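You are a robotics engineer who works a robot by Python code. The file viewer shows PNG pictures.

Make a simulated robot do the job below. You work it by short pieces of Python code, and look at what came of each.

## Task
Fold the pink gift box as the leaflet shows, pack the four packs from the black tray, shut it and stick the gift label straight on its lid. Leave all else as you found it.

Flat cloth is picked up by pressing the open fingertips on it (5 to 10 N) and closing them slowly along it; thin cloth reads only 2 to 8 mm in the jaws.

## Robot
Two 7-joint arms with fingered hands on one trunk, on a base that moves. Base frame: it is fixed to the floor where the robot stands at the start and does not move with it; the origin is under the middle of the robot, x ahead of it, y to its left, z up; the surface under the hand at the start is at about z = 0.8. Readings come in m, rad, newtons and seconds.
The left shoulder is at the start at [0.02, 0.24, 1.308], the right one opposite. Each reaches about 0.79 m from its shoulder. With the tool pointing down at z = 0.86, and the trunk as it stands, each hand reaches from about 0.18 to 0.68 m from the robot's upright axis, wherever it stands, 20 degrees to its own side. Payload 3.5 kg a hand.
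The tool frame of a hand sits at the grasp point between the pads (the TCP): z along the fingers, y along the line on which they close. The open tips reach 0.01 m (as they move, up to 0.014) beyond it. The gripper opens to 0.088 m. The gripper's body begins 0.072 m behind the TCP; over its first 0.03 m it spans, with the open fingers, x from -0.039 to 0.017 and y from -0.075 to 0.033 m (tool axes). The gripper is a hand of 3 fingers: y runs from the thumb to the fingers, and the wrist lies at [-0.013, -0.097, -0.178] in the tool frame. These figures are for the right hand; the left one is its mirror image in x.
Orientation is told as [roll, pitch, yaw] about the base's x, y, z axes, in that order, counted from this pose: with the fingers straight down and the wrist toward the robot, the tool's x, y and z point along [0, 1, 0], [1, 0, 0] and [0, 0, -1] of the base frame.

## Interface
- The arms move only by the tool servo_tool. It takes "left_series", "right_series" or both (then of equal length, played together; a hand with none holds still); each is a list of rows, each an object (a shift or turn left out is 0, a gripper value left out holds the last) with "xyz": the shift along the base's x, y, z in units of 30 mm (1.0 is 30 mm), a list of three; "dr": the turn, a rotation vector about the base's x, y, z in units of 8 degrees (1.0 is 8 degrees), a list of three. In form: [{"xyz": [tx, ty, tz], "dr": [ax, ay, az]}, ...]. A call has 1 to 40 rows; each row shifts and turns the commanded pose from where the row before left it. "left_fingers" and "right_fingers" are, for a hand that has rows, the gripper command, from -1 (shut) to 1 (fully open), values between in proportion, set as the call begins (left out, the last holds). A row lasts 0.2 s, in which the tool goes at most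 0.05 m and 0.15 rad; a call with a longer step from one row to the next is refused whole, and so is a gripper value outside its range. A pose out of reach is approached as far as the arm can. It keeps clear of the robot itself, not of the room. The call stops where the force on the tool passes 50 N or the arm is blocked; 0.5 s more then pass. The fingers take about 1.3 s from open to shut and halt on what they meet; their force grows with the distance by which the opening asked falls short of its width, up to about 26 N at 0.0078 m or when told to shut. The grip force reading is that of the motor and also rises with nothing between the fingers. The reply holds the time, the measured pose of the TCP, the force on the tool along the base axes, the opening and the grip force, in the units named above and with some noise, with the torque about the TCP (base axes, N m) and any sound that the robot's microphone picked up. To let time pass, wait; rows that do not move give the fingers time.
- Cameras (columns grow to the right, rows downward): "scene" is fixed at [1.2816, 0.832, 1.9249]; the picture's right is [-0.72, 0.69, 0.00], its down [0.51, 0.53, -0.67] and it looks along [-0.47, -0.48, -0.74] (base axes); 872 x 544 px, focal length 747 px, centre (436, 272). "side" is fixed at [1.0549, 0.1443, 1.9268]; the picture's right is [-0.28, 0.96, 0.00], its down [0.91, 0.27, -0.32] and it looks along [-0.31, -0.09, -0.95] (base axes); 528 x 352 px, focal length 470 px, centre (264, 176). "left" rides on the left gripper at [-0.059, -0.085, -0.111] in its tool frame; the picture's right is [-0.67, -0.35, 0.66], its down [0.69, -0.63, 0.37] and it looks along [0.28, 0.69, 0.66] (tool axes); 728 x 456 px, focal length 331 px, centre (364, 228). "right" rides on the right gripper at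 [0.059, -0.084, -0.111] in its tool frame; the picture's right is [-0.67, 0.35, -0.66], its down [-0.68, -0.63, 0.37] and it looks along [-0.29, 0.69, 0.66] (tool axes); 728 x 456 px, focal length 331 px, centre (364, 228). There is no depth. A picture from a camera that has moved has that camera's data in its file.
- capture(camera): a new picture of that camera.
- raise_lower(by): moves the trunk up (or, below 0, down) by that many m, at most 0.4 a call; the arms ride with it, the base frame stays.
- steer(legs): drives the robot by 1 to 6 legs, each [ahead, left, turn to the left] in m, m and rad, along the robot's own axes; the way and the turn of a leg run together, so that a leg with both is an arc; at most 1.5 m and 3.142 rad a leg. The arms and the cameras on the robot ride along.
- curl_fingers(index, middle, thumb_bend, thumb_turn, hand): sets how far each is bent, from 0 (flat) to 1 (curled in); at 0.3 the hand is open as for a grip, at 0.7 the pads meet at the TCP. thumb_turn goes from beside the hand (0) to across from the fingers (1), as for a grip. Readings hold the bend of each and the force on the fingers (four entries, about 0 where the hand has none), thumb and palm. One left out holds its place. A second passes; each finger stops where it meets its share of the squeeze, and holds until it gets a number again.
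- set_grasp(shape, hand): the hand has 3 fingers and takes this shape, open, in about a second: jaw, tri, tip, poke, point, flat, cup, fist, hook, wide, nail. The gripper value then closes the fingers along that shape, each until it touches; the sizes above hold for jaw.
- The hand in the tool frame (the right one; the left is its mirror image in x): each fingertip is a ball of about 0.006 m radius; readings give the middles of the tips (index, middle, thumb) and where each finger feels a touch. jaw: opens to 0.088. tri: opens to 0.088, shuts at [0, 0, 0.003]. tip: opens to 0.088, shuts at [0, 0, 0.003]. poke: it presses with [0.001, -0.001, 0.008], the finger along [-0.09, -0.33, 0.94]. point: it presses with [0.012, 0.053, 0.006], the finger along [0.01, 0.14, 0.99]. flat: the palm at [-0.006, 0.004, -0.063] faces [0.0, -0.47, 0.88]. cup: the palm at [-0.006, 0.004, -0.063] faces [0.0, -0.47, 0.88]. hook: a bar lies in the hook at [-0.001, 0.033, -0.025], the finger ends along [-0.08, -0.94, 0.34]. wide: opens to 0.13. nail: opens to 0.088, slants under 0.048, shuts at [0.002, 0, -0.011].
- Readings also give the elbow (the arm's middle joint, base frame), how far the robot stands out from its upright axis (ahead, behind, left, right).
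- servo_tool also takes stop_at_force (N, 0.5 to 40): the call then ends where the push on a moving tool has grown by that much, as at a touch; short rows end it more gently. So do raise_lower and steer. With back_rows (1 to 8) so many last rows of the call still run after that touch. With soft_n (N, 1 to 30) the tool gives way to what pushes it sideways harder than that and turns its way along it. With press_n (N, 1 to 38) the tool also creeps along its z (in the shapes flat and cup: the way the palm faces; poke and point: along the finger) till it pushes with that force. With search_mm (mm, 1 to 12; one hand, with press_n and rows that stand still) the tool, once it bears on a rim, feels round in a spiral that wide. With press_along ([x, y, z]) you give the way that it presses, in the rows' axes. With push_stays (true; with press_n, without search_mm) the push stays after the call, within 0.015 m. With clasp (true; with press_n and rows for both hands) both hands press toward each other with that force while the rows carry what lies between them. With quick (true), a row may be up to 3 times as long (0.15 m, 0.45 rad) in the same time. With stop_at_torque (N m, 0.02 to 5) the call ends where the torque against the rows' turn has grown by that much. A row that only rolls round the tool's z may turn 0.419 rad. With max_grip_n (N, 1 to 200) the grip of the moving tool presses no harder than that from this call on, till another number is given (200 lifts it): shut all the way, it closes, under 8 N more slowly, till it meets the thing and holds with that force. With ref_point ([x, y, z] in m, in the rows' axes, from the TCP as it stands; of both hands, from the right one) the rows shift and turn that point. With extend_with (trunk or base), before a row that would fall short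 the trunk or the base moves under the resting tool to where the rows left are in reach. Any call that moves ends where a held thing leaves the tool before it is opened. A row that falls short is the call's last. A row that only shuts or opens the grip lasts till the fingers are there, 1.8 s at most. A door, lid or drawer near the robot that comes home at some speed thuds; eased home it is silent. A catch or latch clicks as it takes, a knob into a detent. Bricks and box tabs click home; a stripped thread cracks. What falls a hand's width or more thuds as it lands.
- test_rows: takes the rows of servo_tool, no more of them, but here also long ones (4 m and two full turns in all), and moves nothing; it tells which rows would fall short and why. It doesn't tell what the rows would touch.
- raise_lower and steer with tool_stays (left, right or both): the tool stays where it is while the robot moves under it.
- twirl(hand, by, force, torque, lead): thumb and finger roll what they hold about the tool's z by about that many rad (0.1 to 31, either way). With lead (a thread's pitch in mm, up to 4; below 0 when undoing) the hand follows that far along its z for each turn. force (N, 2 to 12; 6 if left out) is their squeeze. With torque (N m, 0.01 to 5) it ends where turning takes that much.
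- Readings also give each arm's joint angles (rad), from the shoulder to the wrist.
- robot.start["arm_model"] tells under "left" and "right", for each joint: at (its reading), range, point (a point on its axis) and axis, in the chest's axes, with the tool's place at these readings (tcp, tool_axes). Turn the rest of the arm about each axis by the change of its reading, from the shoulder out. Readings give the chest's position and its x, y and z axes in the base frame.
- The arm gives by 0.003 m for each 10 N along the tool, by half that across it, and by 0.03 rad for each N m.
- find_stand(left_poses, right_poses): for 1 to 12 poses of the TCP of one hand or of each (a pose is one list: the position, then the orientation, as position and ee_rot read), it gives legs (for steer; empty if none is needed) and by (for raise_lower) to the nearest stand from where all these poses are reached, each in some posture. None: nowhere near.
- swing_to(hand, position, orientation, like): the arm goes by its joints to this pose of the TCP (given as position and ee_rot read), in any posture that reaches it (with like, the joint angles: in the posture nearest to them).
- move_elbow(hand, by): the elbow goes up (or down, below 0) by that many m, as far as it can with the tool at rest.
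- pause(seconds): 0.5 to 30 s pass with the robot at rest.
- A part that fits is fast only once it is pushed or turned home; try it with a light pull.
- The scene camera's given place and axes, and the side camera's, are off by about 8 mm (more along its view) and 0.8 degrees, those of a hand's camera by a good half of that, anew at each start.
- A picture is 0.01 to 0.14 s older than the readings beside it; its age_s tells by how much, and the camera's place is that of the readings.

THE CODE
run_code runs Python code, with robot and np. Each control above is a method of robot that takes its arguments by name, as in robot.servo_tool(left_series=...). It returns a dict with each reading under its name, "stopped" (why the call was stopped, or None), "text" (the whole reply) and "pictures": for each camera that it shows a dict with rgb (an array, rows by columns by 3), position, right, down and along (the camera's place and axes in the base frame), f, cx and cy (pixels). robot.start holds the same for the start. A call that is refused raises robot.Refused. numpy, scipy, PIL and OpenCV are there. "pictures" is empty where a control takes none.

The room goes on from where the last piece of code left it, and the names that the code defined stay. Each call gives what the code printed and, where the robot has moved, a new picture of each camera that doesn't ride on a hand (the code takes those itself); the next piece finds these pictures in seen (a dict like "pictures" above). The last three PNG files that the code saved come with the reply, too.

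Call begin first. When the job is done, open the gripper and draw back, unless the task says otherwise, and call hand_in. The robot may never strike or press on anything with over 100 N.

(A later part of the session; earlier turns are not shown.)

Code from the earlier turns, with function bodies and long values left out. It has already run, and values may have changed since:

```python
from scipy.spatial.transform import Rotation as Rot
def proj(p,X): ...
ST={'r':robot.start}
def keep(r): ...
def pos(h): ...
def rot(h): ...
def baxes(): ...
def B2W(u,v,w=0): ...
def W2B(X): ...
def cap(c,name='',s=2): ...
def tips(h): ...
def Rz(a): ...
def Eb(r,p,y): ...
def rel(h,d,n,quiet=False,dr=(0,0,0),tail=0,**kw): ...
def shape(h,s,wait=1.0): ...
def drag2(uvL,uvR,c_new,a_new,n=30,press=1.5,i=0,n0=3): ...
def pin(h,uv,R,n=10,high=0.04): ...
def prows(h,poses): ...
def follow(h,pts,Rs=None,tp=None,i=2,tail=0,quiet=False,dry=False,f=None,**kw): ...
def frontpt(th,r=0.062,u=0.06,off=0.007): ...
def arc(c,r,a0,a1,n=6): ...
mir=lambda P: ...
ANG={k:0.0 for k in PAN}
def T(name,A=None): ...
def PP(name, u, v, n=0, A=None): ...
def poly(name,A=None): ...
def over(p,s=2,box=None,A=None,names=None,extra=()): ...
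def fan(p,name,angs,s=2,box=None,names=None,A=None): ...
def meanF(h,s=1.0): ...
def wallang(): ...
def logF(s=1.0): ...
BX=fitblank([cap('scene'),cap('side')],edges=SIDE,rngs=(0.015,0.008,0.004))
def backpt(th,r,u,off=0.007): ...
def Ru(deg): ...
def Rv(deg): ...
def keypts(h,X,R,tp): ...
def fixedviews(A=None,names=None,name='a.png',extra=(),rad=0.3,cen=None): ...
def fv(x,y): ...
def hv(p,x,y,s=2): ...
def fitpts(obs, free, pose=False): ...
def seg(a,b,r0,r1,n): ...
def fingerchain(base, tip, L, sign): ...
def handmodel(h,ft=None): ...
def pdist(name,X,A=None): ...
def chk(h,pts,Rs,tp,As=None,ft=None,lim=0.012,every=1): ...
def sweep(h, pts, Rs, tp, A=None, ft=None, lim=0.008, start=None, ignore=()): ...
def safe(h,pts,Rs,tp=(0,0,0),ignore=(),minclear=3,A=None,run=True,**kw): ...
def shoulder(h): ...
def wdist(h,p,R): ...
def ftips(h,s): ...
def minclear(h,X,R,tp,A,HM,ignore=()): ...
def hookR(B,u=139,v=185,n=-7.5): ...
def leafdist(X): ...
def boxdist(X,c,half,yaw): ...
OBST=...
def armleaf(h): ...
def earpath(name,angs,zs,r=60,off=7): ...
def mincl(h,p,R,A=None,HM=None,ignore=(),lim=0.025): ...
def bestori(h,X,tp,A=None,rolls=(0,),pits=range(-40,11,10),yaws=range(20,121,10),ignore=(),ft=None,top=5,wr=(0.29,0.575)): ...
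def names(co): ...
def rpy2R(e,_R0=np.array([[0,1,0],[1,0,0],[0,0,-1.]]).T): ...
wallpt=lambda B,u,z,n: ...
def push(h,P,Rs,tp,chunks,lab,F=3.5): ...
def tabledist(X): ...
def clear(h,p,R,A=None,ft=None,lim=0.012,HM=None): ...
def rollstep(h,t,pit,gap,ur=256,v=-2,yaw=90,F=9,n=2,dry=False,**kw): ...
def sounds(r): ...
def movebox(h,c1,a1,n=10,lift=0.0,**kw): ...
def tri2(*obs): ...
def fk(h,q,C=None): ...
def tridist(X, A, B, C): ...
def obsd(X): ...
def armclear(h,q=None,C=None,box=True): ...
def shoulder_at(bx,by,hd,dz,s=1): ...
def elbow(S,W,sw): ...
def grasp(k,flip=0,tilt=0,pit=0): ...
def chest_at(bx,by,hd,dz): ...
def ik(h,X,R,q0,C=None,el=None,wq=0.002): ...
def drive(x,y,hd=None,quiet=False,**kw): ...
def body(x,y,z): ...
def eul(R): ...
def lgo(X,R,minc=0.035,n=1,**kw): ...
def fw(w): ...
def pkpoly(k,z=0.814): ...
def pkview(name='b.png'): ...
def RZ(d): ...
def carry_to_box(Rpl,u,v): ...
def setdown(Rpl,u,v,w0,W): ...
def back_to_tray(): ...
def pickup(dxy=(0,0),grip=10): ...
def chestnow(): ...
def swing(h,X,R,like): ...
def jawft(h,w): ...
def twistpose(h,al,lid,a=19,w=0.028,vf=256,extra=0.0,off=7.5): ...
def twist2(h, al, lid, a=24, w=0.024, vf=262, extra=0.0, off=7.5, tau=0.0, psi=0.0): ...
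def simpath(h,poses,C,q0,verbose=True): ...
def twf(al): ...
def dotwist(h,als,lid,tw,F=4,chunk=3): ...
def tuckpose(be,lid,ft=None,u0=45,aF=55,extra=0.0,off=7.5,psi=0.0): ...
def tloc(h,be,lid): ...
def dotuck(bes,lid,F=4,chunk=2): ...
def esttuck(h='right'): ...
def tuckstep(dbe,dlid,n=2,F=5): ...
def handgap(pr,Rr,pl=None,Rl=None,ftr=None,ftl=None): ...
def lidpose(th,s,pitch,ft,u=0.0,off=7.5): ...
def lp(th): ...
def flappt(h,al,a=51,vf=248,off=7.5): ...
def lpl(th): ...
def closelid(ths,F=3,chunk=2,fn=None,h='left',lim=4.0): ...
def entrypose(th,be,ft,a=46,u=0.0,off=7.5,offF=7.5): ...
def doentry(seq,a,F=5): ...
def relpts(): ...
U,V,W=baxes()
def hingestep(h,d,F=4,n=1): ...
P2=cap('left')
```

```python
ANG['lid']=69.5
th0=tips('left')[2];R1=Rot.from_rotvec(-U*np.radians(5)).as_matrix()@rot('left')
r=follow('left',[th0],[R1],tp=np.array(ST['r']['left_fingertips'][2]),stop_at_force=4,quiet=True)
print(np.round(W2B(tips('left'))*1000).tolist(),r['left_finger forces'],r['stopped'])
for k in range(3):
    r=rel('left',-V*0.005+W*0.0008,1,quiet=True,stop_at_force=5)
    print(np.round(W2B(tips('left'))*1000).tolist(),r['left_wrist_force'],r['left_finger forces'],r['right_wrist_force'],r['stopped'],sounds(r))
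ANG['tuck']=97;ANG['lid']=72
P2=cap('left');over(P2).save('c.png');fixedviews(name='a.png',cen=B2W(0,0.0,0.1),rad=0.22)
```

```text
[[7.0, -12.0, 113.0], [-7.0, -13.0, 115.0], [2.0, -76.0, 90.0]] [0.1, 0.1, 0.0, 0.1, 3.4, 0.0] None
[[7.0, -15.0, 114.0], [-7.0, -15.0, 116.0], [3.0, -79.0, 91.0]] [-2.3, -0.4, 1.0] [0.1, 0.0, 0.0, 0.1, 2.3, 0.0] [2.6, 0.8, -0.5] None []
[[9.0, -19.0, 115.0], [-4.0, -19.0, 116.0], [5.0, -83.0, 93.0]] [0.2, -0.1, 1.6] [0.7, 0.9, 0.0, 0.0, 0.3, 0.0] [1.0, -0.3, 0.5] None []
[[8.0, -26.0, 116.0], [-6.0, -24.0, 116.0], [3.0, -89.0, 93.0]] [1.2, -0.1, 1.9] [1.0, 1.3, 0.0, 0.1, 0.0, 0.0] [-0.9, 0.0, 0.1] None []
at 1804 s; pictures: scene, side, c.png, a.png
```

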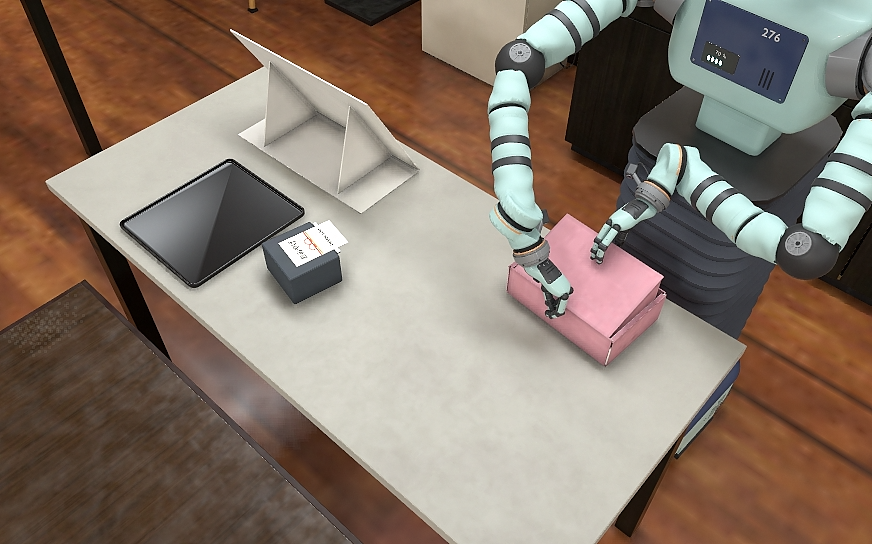

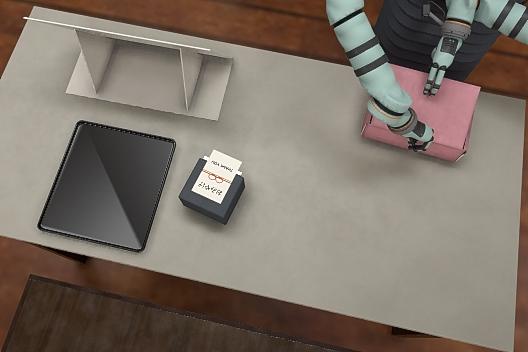

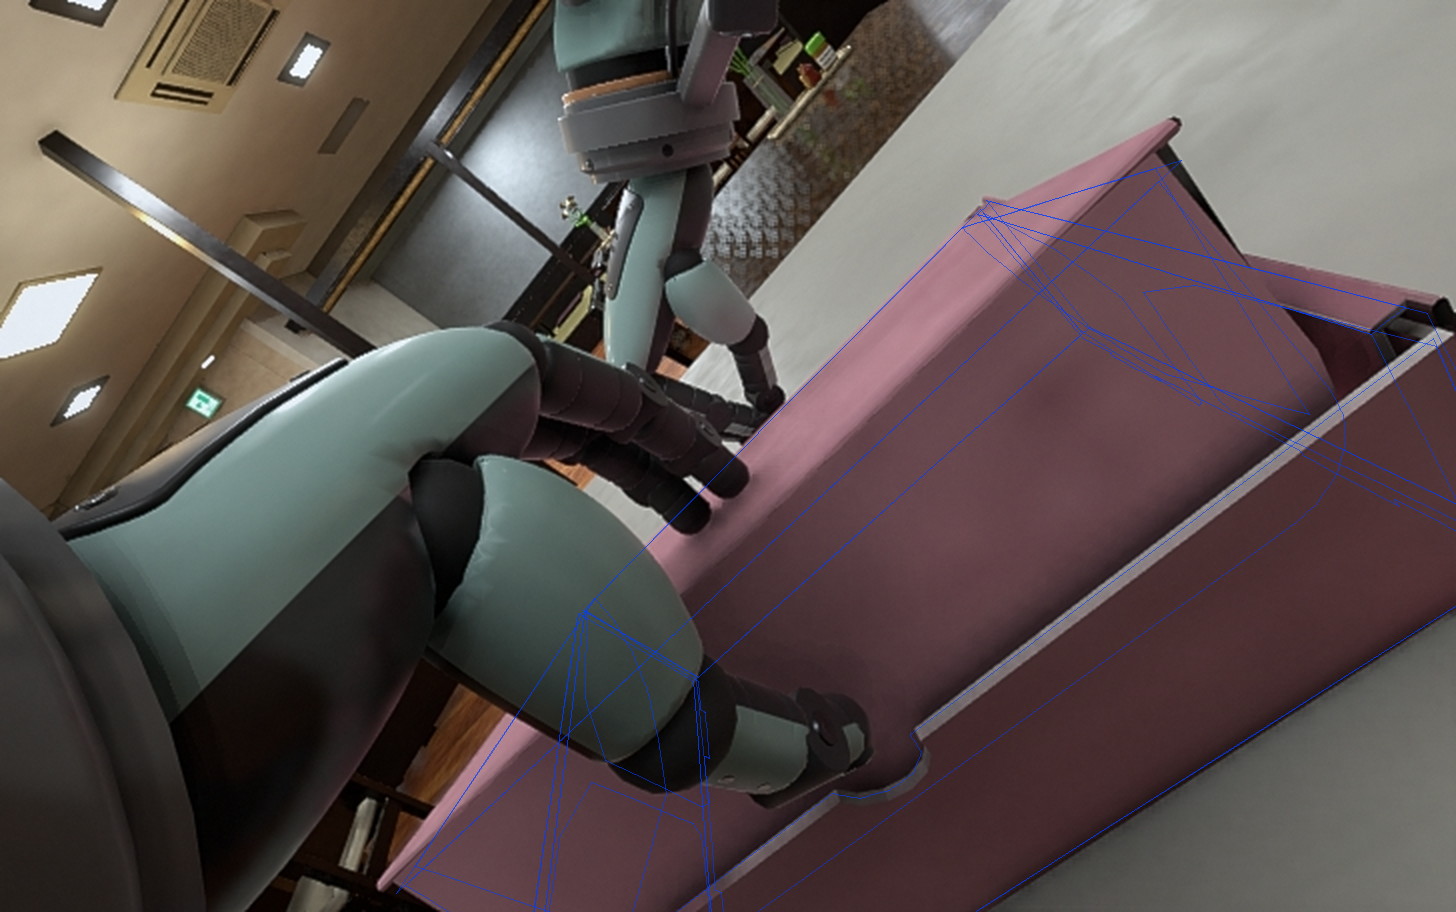

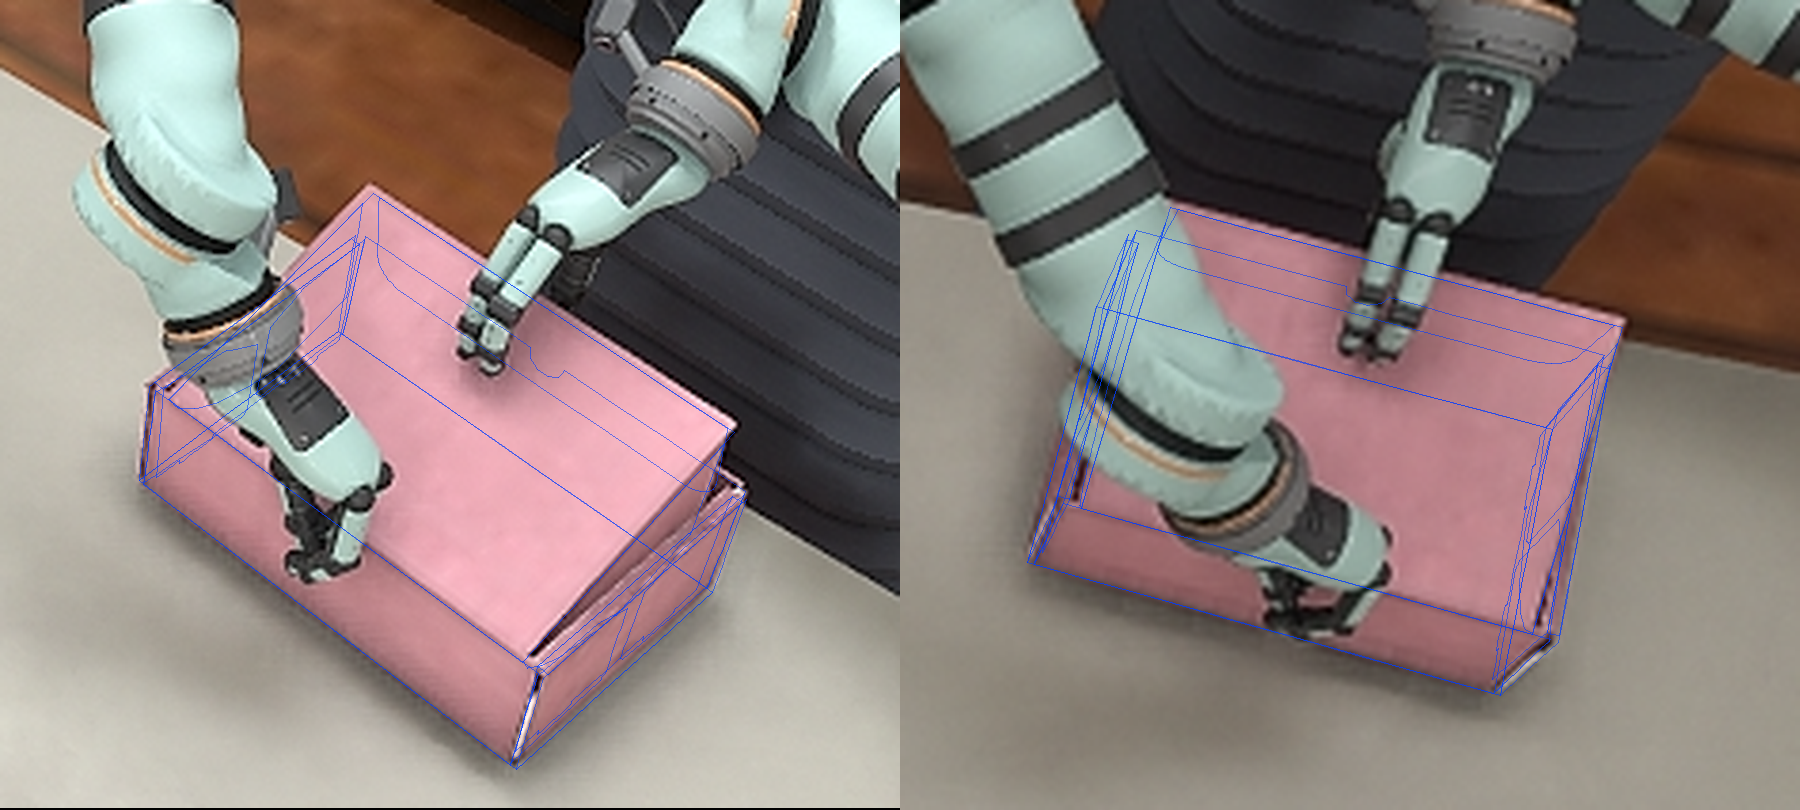

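```python
ftE=np.array(ST['r']['left_fingertips'])
def lpe(th): return lidpose(th,113,np.interp(th,[8,18],[-2,-18]),ftE)
closelid([17,15,13,11,9,7,5,3.5,2,1,0],F=4,chunk=1,fn=lpe,lim=7)
ANG['tuck']=90
P2=cap('left');over(P2).save('c.png');fixedviews(name='a.png',cen=B2W(0,0.0,0.06),rad=0.2)
```

```text
17 est 17.9 s 114 [1.9, -0.6, 3.3] [0.8, 2.1, 0.1, 0.0, 0.0, 0.0] right [-0.7, -0.2, 0.5] None False []
15 est 14.3 s 113 [0.7, 0.2, 1.7] [0.1, 1.9, 0.1, 0.0, 0.0, 0.0] right [0.5, 0.3, -0.9] None False []
13 est 12.3 s 114 [1.7, -1.2, 2.0] [0.0, 2.0, 0.1, 0.1, 0.1, 0.1] right [0.4, -0.2, -0.6] None False []
11 est 10.8 s 114 [0.7, 0.0, 1.5] [0.0, 1.5, 0.0, 0.1, 0.0, 0.0] right [1.1, -0.4, -0.2] None False []
9 est 8.7 s 116 [1.0, 0.8, 1.3] [0.1, 1.2, 0.0, 0.0, 0.1, 0.0] right [0.1, 1.7, 0.8] None False []
7 est 7.9 s 114 [0.1, 0.3, 1.4] [0.1, 1.5, 0.1, 0.1, 0.0, 0.0] right [-0.5, 0.5, -0.5] None False []
5 est 4.0 s 113 [0.0, -1.0, 1.2] [0.0, 1.6, 0.0, 0.1, 0.1, 0.0] right [1.1, 0.2, 0.2] None False []
3.5 est 3.0 s 112 [0.9, 0.0, 0.3] [0.0, 1.2, 0.0, 0.0, 0.1, 0.0] right [-0.1, 0.2, 0.1] None False []
2 est 0.9 s 115 [0.6, 0.6, 1.7] [1.1, 0.2, 0.0, 0.0, 0.0, 0.0] right [-0.8, 0.6, -0.7] None False []
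1 est 1.6 s 114 [-0.2, -0.9, 1.6] [0.0, 1.4, 0.0, 0.1, 0.1, 0.1] right [0.2, -0.5, 0.5] None False []
0 est 0.4 s 112 [0.1, 0.5, 1.4] [0.0, 1.3, 0.0, 0.0, 0.0, 0.1] right [0.3, 0.3, -0.2] None False []
at 1812 s; pictures: scene, side, c.png, a.png
```

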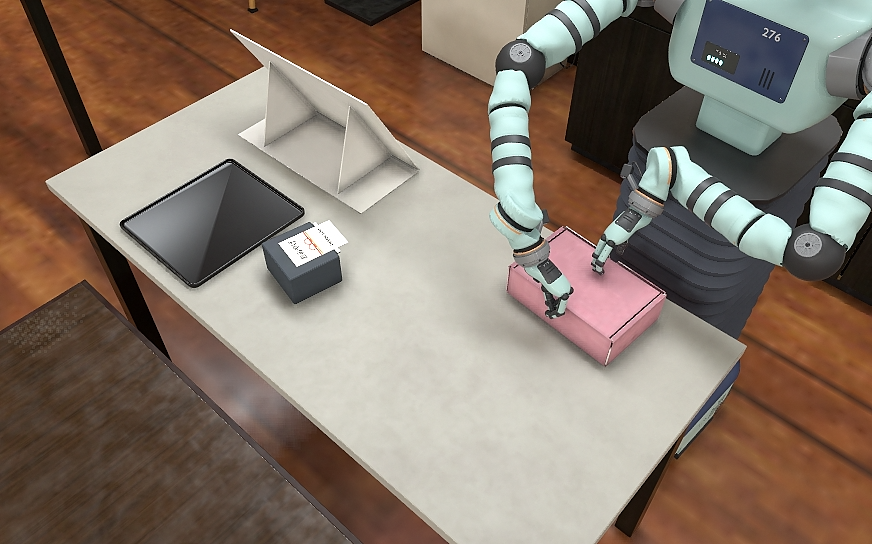

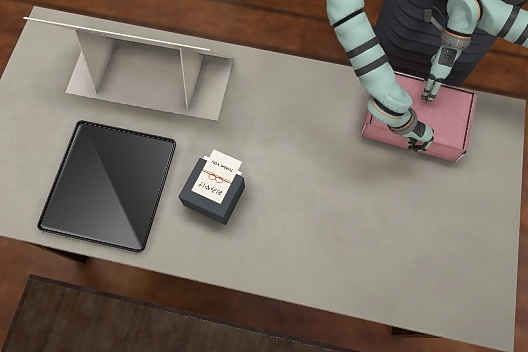

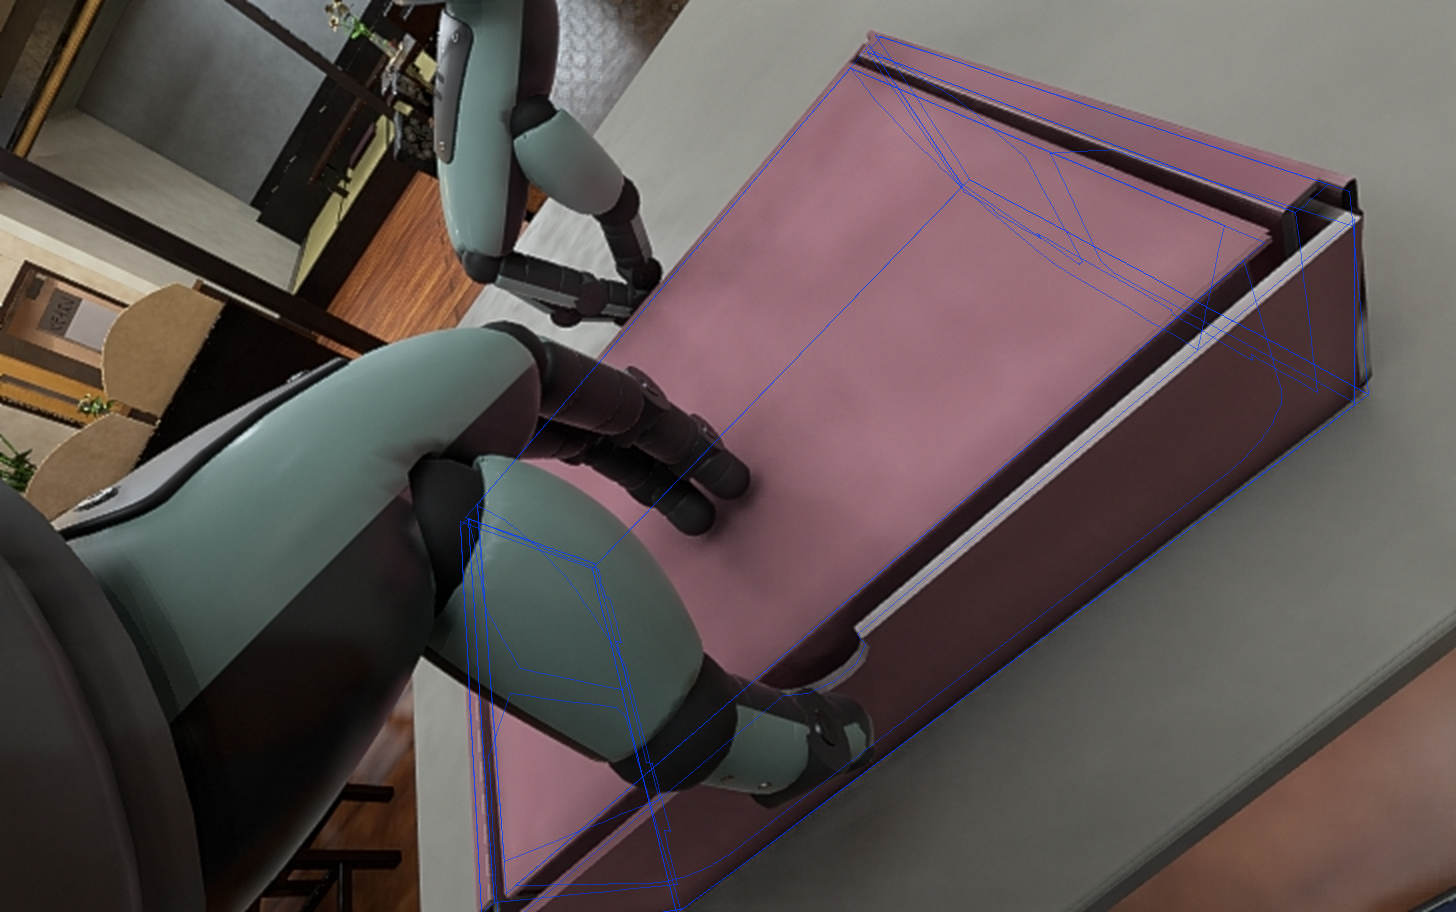

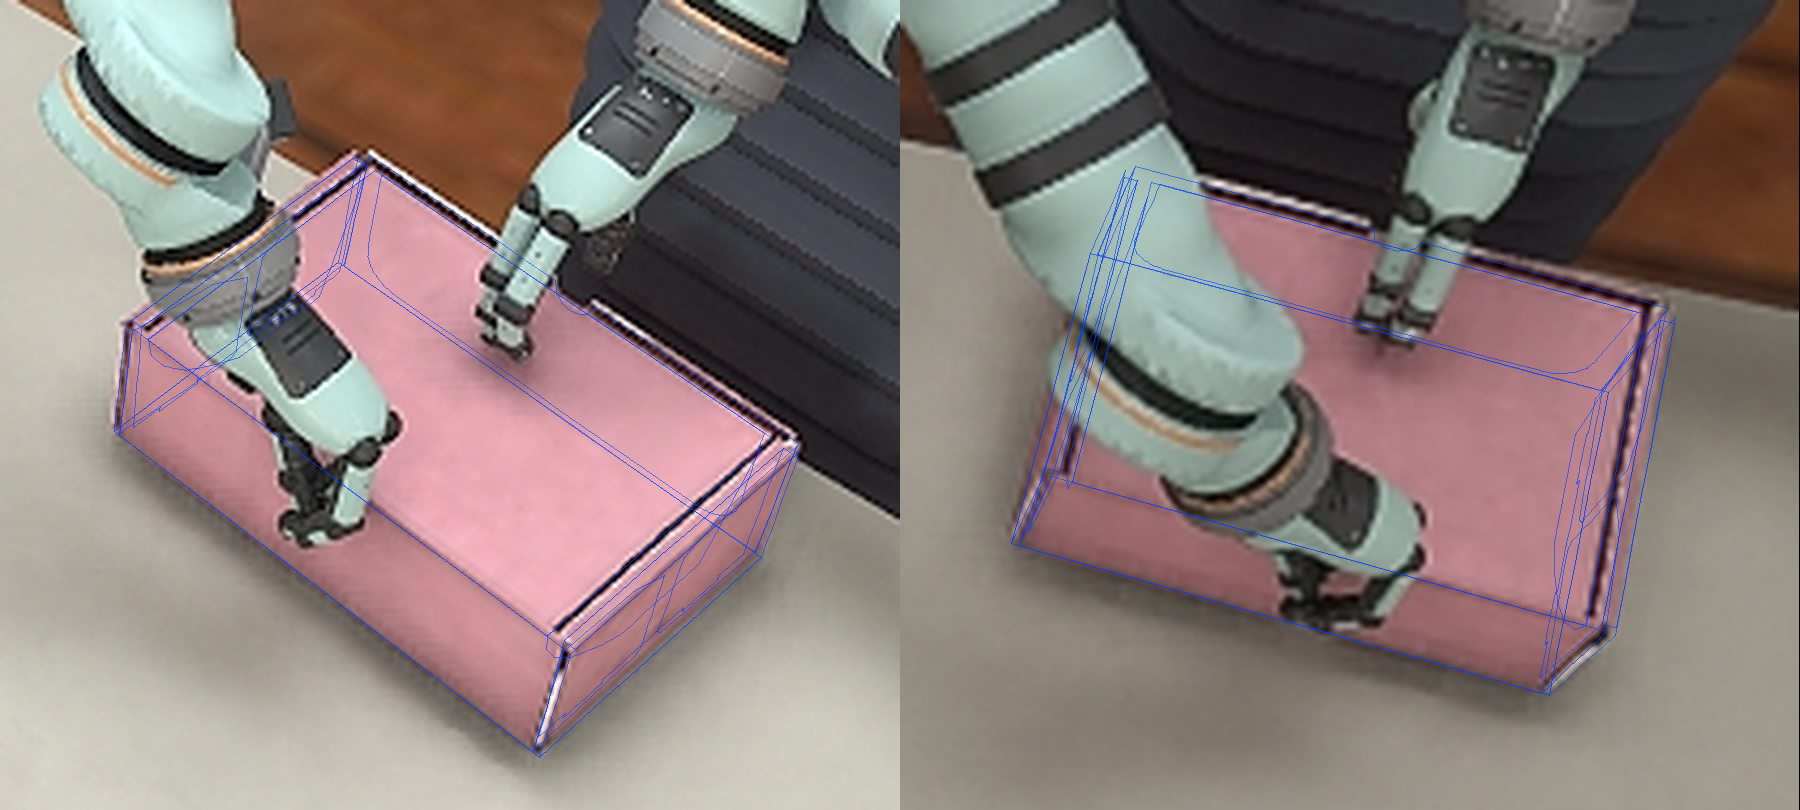

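```python
for k in range(6):
    r=rel('left',-W*0.0012,1,quiet=True,stop_at_force=3)
    print(np.round(W2B(tips('left'))*1000,1)[:2].tolist(),r['left_wrist_force'],r['left_finger forces'],r['stopped'],sounds(r))
    if r['stopped'] or sum(r['left_finger forces'][:2])>4.5: break
r=keep(robot.pause(seconds=3));print(r['left_finger forces'])
for k in range(7):
    r=rel('left',W*0.002,1,quiet=True)
    print(np.round(W2B(tips('left'))*1000,1)[:2].tolist(),r['left_finger forces'],sounds(r))
    if sum(r['left_finger forces'][:2])<0.2: break
P2=cap('left');over(P2).save('c.png')
```

```text
[[3.7, -33.0, 80.6], [-10.7, -33.5, 82.6]] [-0.6, 0.0, 1.5] [0.0, 1.3, 0.0, 0.1, 0.0, 0.0] None []
[[2.4, -33.5, 79.3], [-13.1, -34.0, 80.1]] [0.1, 0.8, 1.8] [0.2, 1.2, 0.0, 0.1, 0.0, 0.0] None []
[[2.0, -33.3, 79.1], [-12.3, -34.1, 78.8]] [-0.1, 1.2, 3.0] [0.0, 3.1, 0.1, 0.0, 0.1, 0.0] None []
[[1.9, -33.4, 79.0], [-12.4, -34.2, 78.7]] [-0.6, 0.5, 3.8] [0.1, 3.1, 0.1, 0.0, 0.0, 0.0] None []
[[3.3, -33.3, 79.0], [-11.1, -33.9, 79.4]] [0.9, 0.0, 2.7] [0.0, 3.1, 0.0, 0.0, 0.0, 0.0] stopped in row 1 (left hand): the force on the tool changed by as much as was asked; the commanded pose now lies on the row's line, as far along as the tool got []
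[0.0, 2.5, 0.0, 0.1, 0.0, 0.0]
[[4.3, -33.3, 80.3], [-9.9, -33.2, 79.8]] [0.1, 0.0, 0.0, 0.0, 0.0, 0.1] []
at 1818 s; pictures: scene, side, c.png
```

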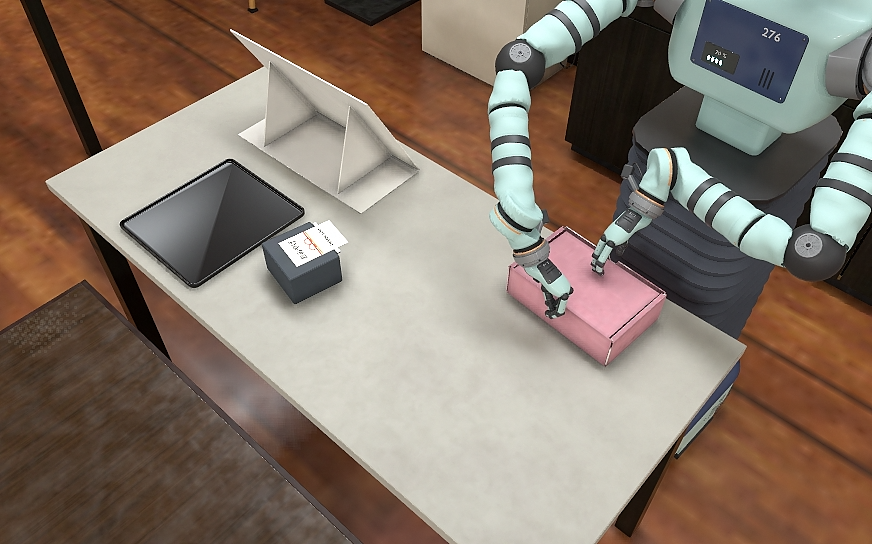

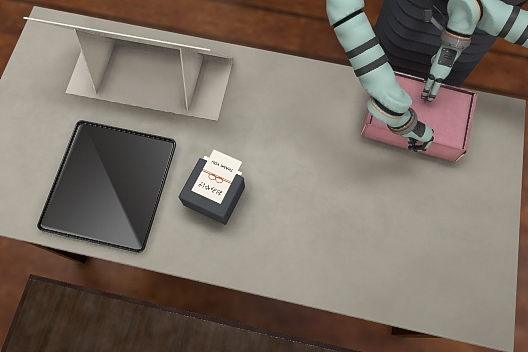

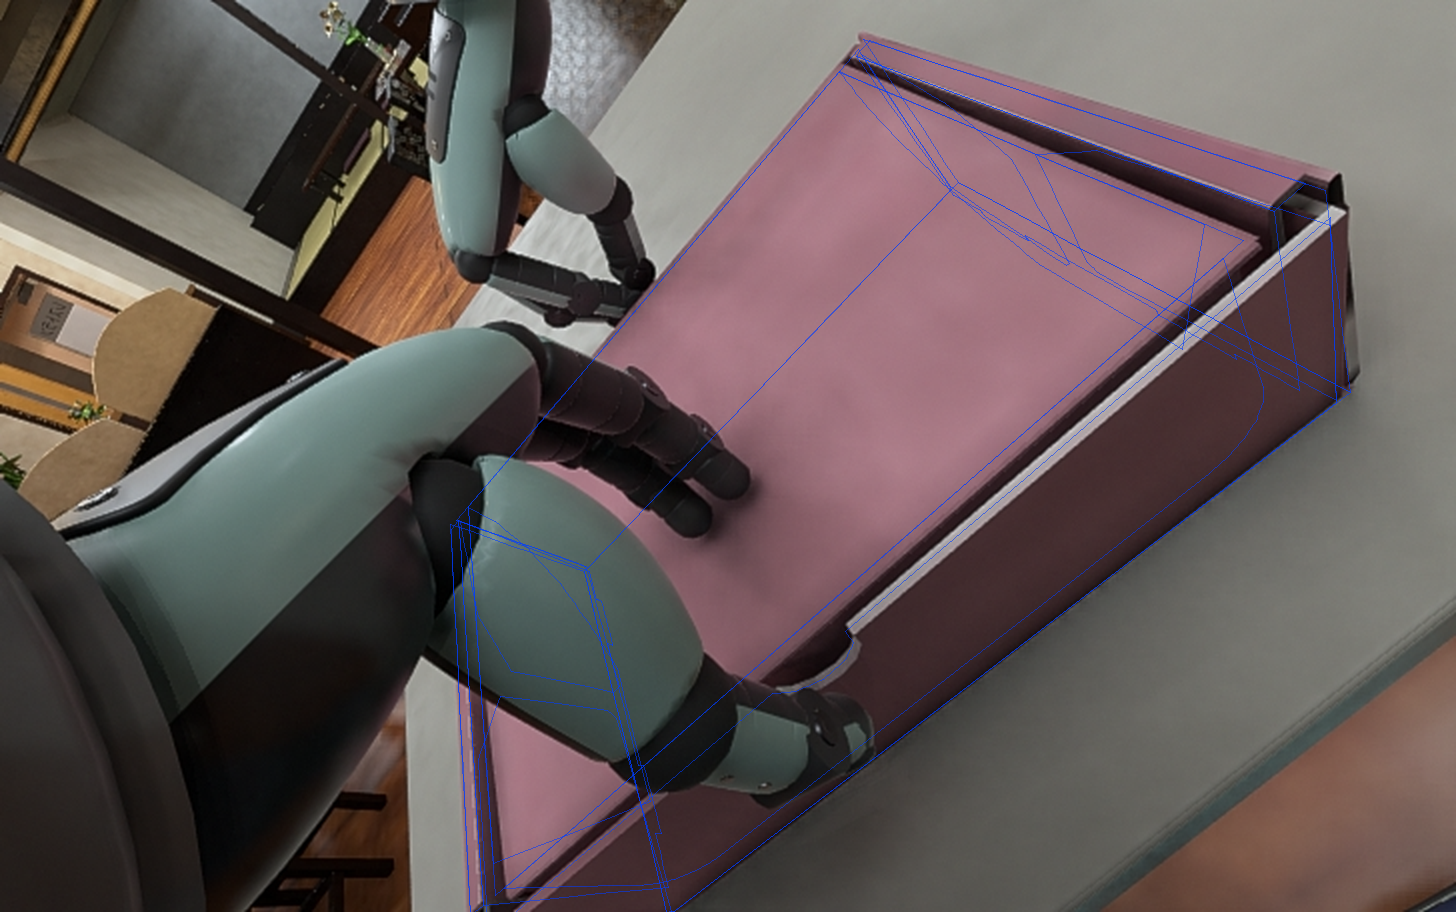

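```python
ANG['lid']=90.5
r=rel('left',W*0.015,2,quiet=True)
Rw=Eb(0,-25,0);tpt=np.array(ST['r']['left_fingertips'][2])
Pp=[B2W(-0.022,-0.108,0.078),B2W(-0.022,-0.105,0.062),B2W(-0.022,-0.094,0.062)]
safe('left',Pp,[Eb(0,-20,0),Eb(0,-30,0),Eb(0,-30,0)],tp=tpt,quiet=True)
for k in range(8):
    r=rel('left',V*0.0015,1,quiet=True,stop_at_force=3)
    print(np.round(W2B(tips('left'))*1000,1)[2].tolist(),r['left_wrist_force'],r['left_finger forces'],r['right_wrist_force'],r['stopped'],sounds(r))
    if r['stopped'] or r['left_finger forces'][4]>4.5: break
P2=cap('left');over(P2).save('c.png')
```

```text
clearance {'thumb-F': (4.0, 2)}
6 every row is in reach
[-20.7, -94.0, 62.5] [0.6, 0.3, -0.3] [0.0, 0.0, 0.0, 0.1, 0.1, 0.0] [0.4, 0.5, 1.0] None []
[-20.3, -92.2, 60.7] [-1.1, 0.2, -0.1] [0.0, 0.0, 0.1, 0.0, 0.4, 0.1] [-0.4, 0.7, -0.4] None []
[-20.1, -91.7, 59.1] [-1.9, -0.5, 0.8] [0.0, 0.1, 0.0, 0.0, 1.2, 0.0] [0.0, 0.7, -0.2] None []
[-21.4, -89.3, 59.1] [-2.4, -0.9, -0.4] [0.0, 0.0, 0.0, 0.0, 2.0, 0.0] [0.5, -0.4, -1.2] None []
[-21.5, -87.0, 60.0] [-3.4, 0.1, 0.7] [0.1, 0.1, 0.0, 0.0, 2.8, 0.1] [1.5, 0.1, -0.3] None []
[-21.3, -85.2, 60.4] [-3.4, 0.5, 1.1] [0.0, 0.1, 0.0, 0.0, 2.7, 0.1] [2.5, -0.1, -0.6] None []
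[-21.1, -83.4, 59.8] [-4.0, 0.8, 1.3] [0.0, 0.1, 0.0, 0.0, 3.7, 0.0] [3.1, -0.8, -0.5] None []
[-20.7, -84.5, 59.7] [-2.5, 0.6, -0.8] [0.0, 0.0, 0.0, 0.0, 3.4, 0.0] [2.7, 0.1, -0.1] None []
at 1826 s; pictures: scene, side, c.png
```

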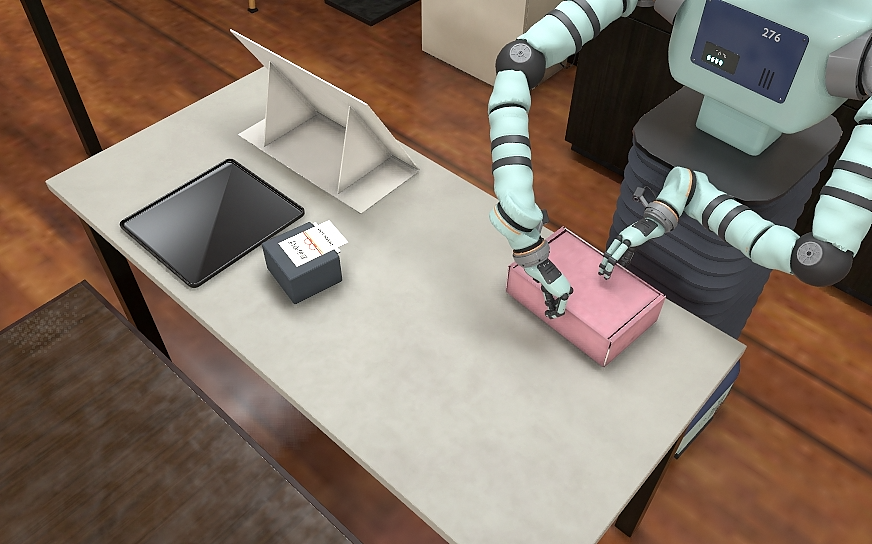

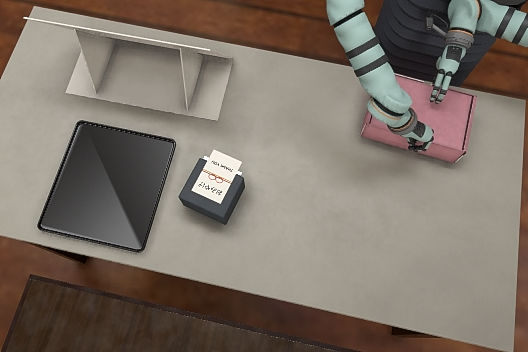

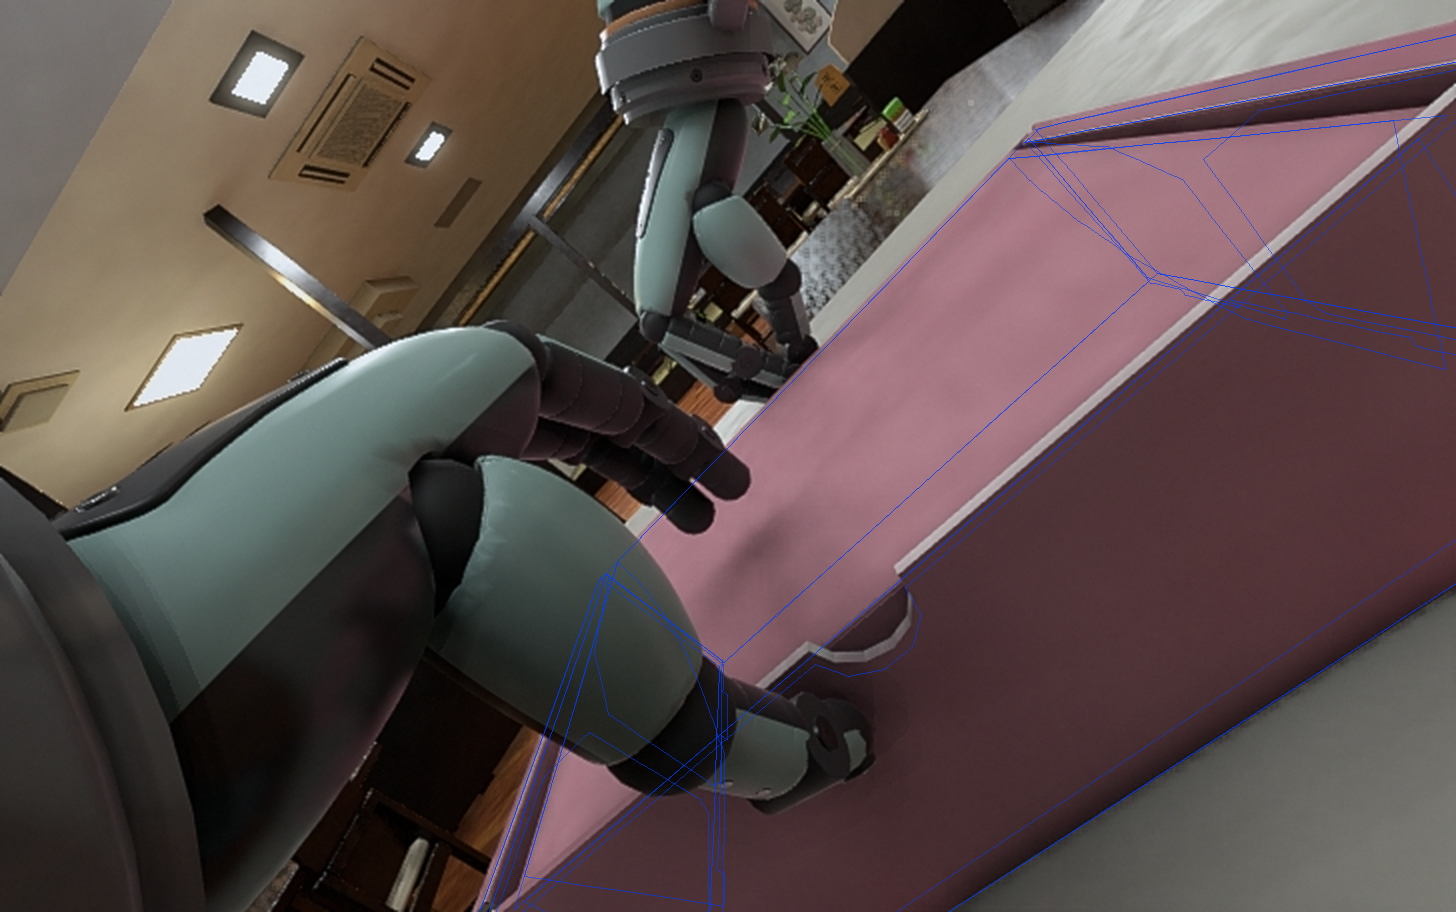

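```python
import inspect
print(pos('left'),pos('right'),BX,ANG)
print(OBST)
```

```text
[0.3791 0.3916 0.8784] [0.5246 0.3646 0.8633] {'c': array([0.4335, 0.3695, 0.8   ]), 'a': np.float64(-0.020958786372889716)} {'base': 0.0, 'F': 86.88293989195884, 'B': 90.5, 'lid': 90.5, 'tuck': 90, 'eFR': 92, 'eBR': 93, 'SR': 90, 'spR': 90, 'IR': 90, 'fR': 91, 'eFL': 90, 'eBL': 91, 'SL': 90, 'spL': 90, 'IL': 90, 'fL': 91}
{'leaflet': <function leafdist at 0x7f681e1587c0>, 'disp': <function <lambda> at 0x7f681e15a200>, 'gusset': <function <lambda> at 0x7f681e159440>, 'packs': <function <lambda> at 0x7f681dfdff60>}
at 1826 s; pictures: none, as the robot has not moved
```

```python
U,V,W=baxes()
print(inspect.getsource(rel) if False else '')
r=rel('left',-V*0.02,4,tail=1)
r=rel('right',V*0.02,4,tail=1)
r=rel('left',W*0.08,4)
r=rel('right',W*0.06,4)
print(W2B(pos('left')),W2B(pos('right')))
p=cap('left'); over(p).save('a.png')
p=cap('right'); over(p).save('b.png')
```

```text
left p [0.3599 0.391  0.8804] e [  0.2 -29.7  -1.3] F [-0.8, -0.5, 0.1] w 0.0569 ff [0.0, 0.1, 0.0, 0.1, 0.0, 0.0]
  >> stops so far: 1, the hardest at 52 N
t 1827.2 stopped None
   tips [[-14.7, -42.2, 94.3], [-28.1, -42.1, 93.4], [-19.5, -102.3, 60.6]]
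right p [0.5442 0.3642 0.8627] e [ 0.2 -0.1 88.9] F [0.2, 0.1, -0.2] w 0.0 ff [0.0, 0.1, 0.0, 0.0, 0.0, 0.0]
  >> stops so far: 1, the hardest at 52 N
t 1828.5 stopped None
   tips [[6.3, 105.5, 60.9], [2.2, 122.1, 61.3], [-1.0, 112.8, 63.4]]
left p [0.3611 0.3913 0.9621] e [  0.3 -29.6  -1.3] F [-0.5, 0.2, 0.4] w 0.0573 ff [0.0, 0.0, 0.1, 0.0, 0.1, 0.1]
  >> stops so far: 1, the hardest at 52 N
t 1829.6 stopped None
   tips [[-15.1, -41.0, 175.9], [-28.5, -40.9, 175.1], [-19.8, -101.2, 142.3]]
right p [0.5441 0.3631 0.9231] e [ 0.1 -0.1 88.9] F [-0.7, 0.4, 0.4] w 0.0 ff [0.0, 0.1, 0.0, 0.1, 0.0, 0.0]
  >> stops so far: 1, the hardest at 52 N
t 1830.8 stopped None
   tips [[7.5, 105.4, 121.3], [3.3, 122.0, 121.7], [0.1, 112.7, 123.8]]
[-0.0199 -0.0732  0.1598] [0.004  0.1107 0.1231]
at 1831 s; pictures: scene, side, a.png, b.png
```

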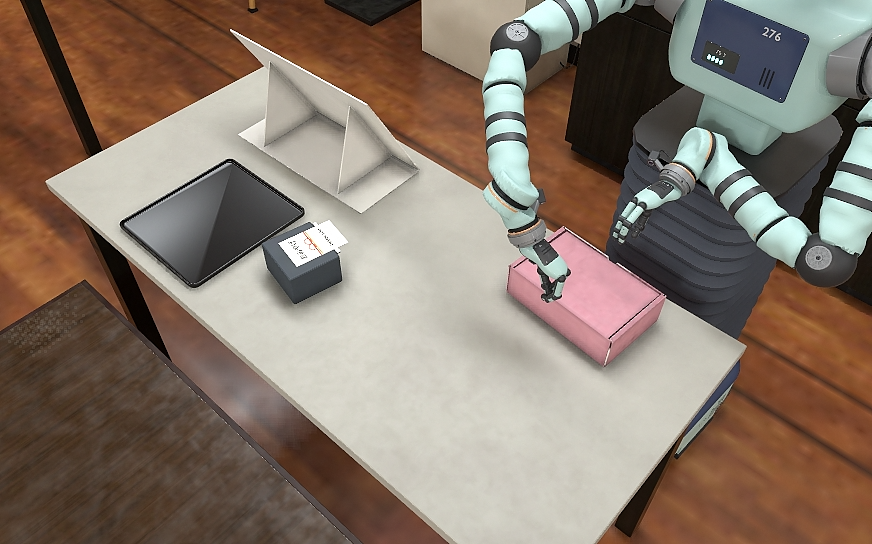

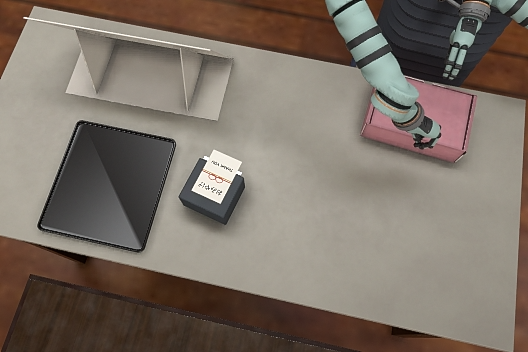

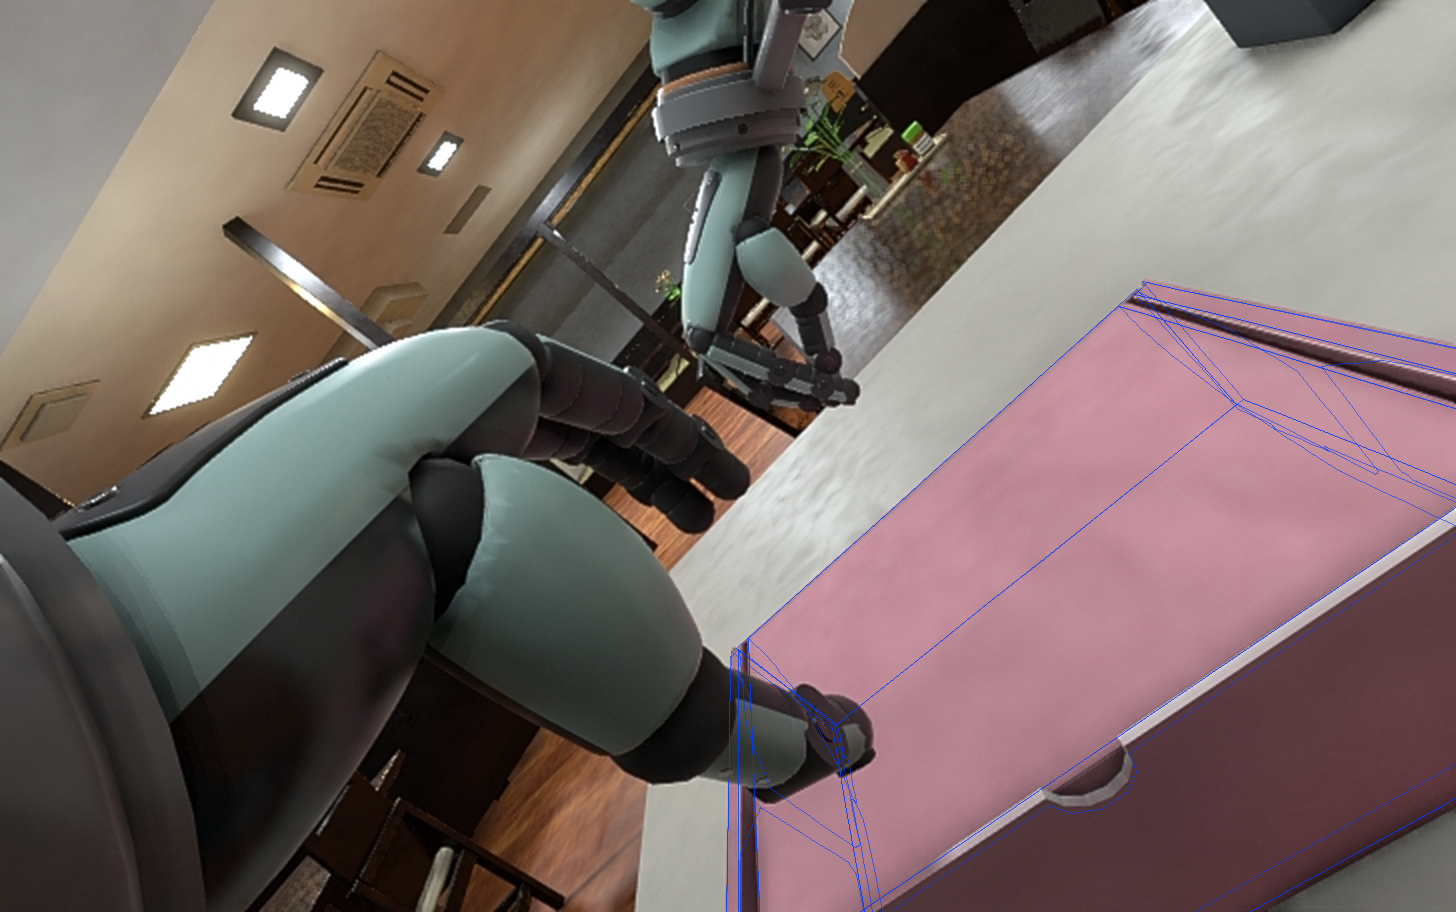

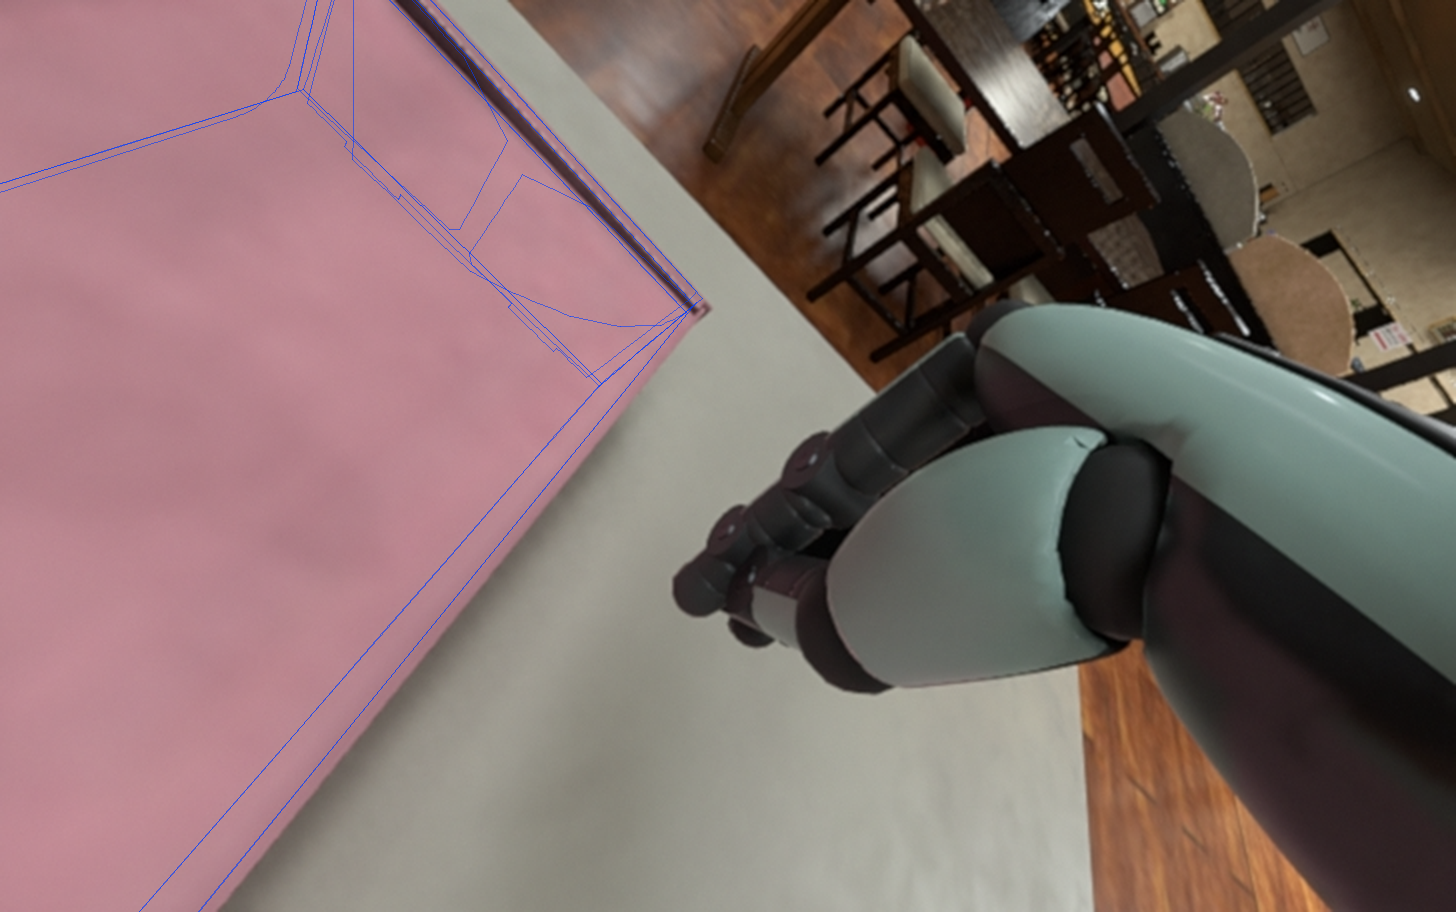

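```python
ANG['F']=90
safe('right',[B2W(0.10,0.10,0.15),B2W(0.21,0.04,0.17)],[Eb(0,0,70),Eb(0,0,40)])
from PIL import Image
def crop(p,cen,rad,size=900):
    c=proj(p,np.array(cen)); d=np.dot(np.array(cen)-p['position'],p['along']); r=rad*p['f']/d
    im=Image.fromarray(np.asarray(p['rgb']).astype(np.uint8))
    box=(c[0]-r,c[1]-r,c[0]+r,c[1]+r)
    return im.transform((size,size),Image.EXTENT,box,Image.BICUBIC),box
ps=cap('scene'); pd=cap('side')
a,ba=crop(ps,(0.745,-0.075,0.86),0.12); b,bb=crop(pd,(0.745,-0.075,0.86),0.12)
im=Image.new('RGB',(1800,900)); im.paste(a,(0,0)); im.paste(b,(900,0)); im.save('a.png'); print(ba,bb)
fixedviews(name='b.png',rad=0.2)
```

```text
7 every row is in reach
right p [0.4702 0.1603 0.9693] e [ 0.2 -0.1 38.7] F [0.4, 0.5, 0.0] w 0.0 ff [0.0, 0.0, 0.0, 0.0, 0.1, 0.1]
  >> stops so far: 1, the hardest at 52 N
t 1832.8 stopped None
   tips [[206.5, 35.1, 167.5], [216.6, 48.9, 167.9], [207.4, 45.4, 170.0]]
(np.float64(250.01446319139671), np.float64(186.77909133905), np.float64(370.81913461089124), np.float64(307.5837627585445)) (np.float64(164.16086355765717), np.float64(128.36269968918037), np.float64(264.2596509193975), np.float64(228.4614870509207))
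at 1833 s; pictures: scene, side, a.png, b.png
```

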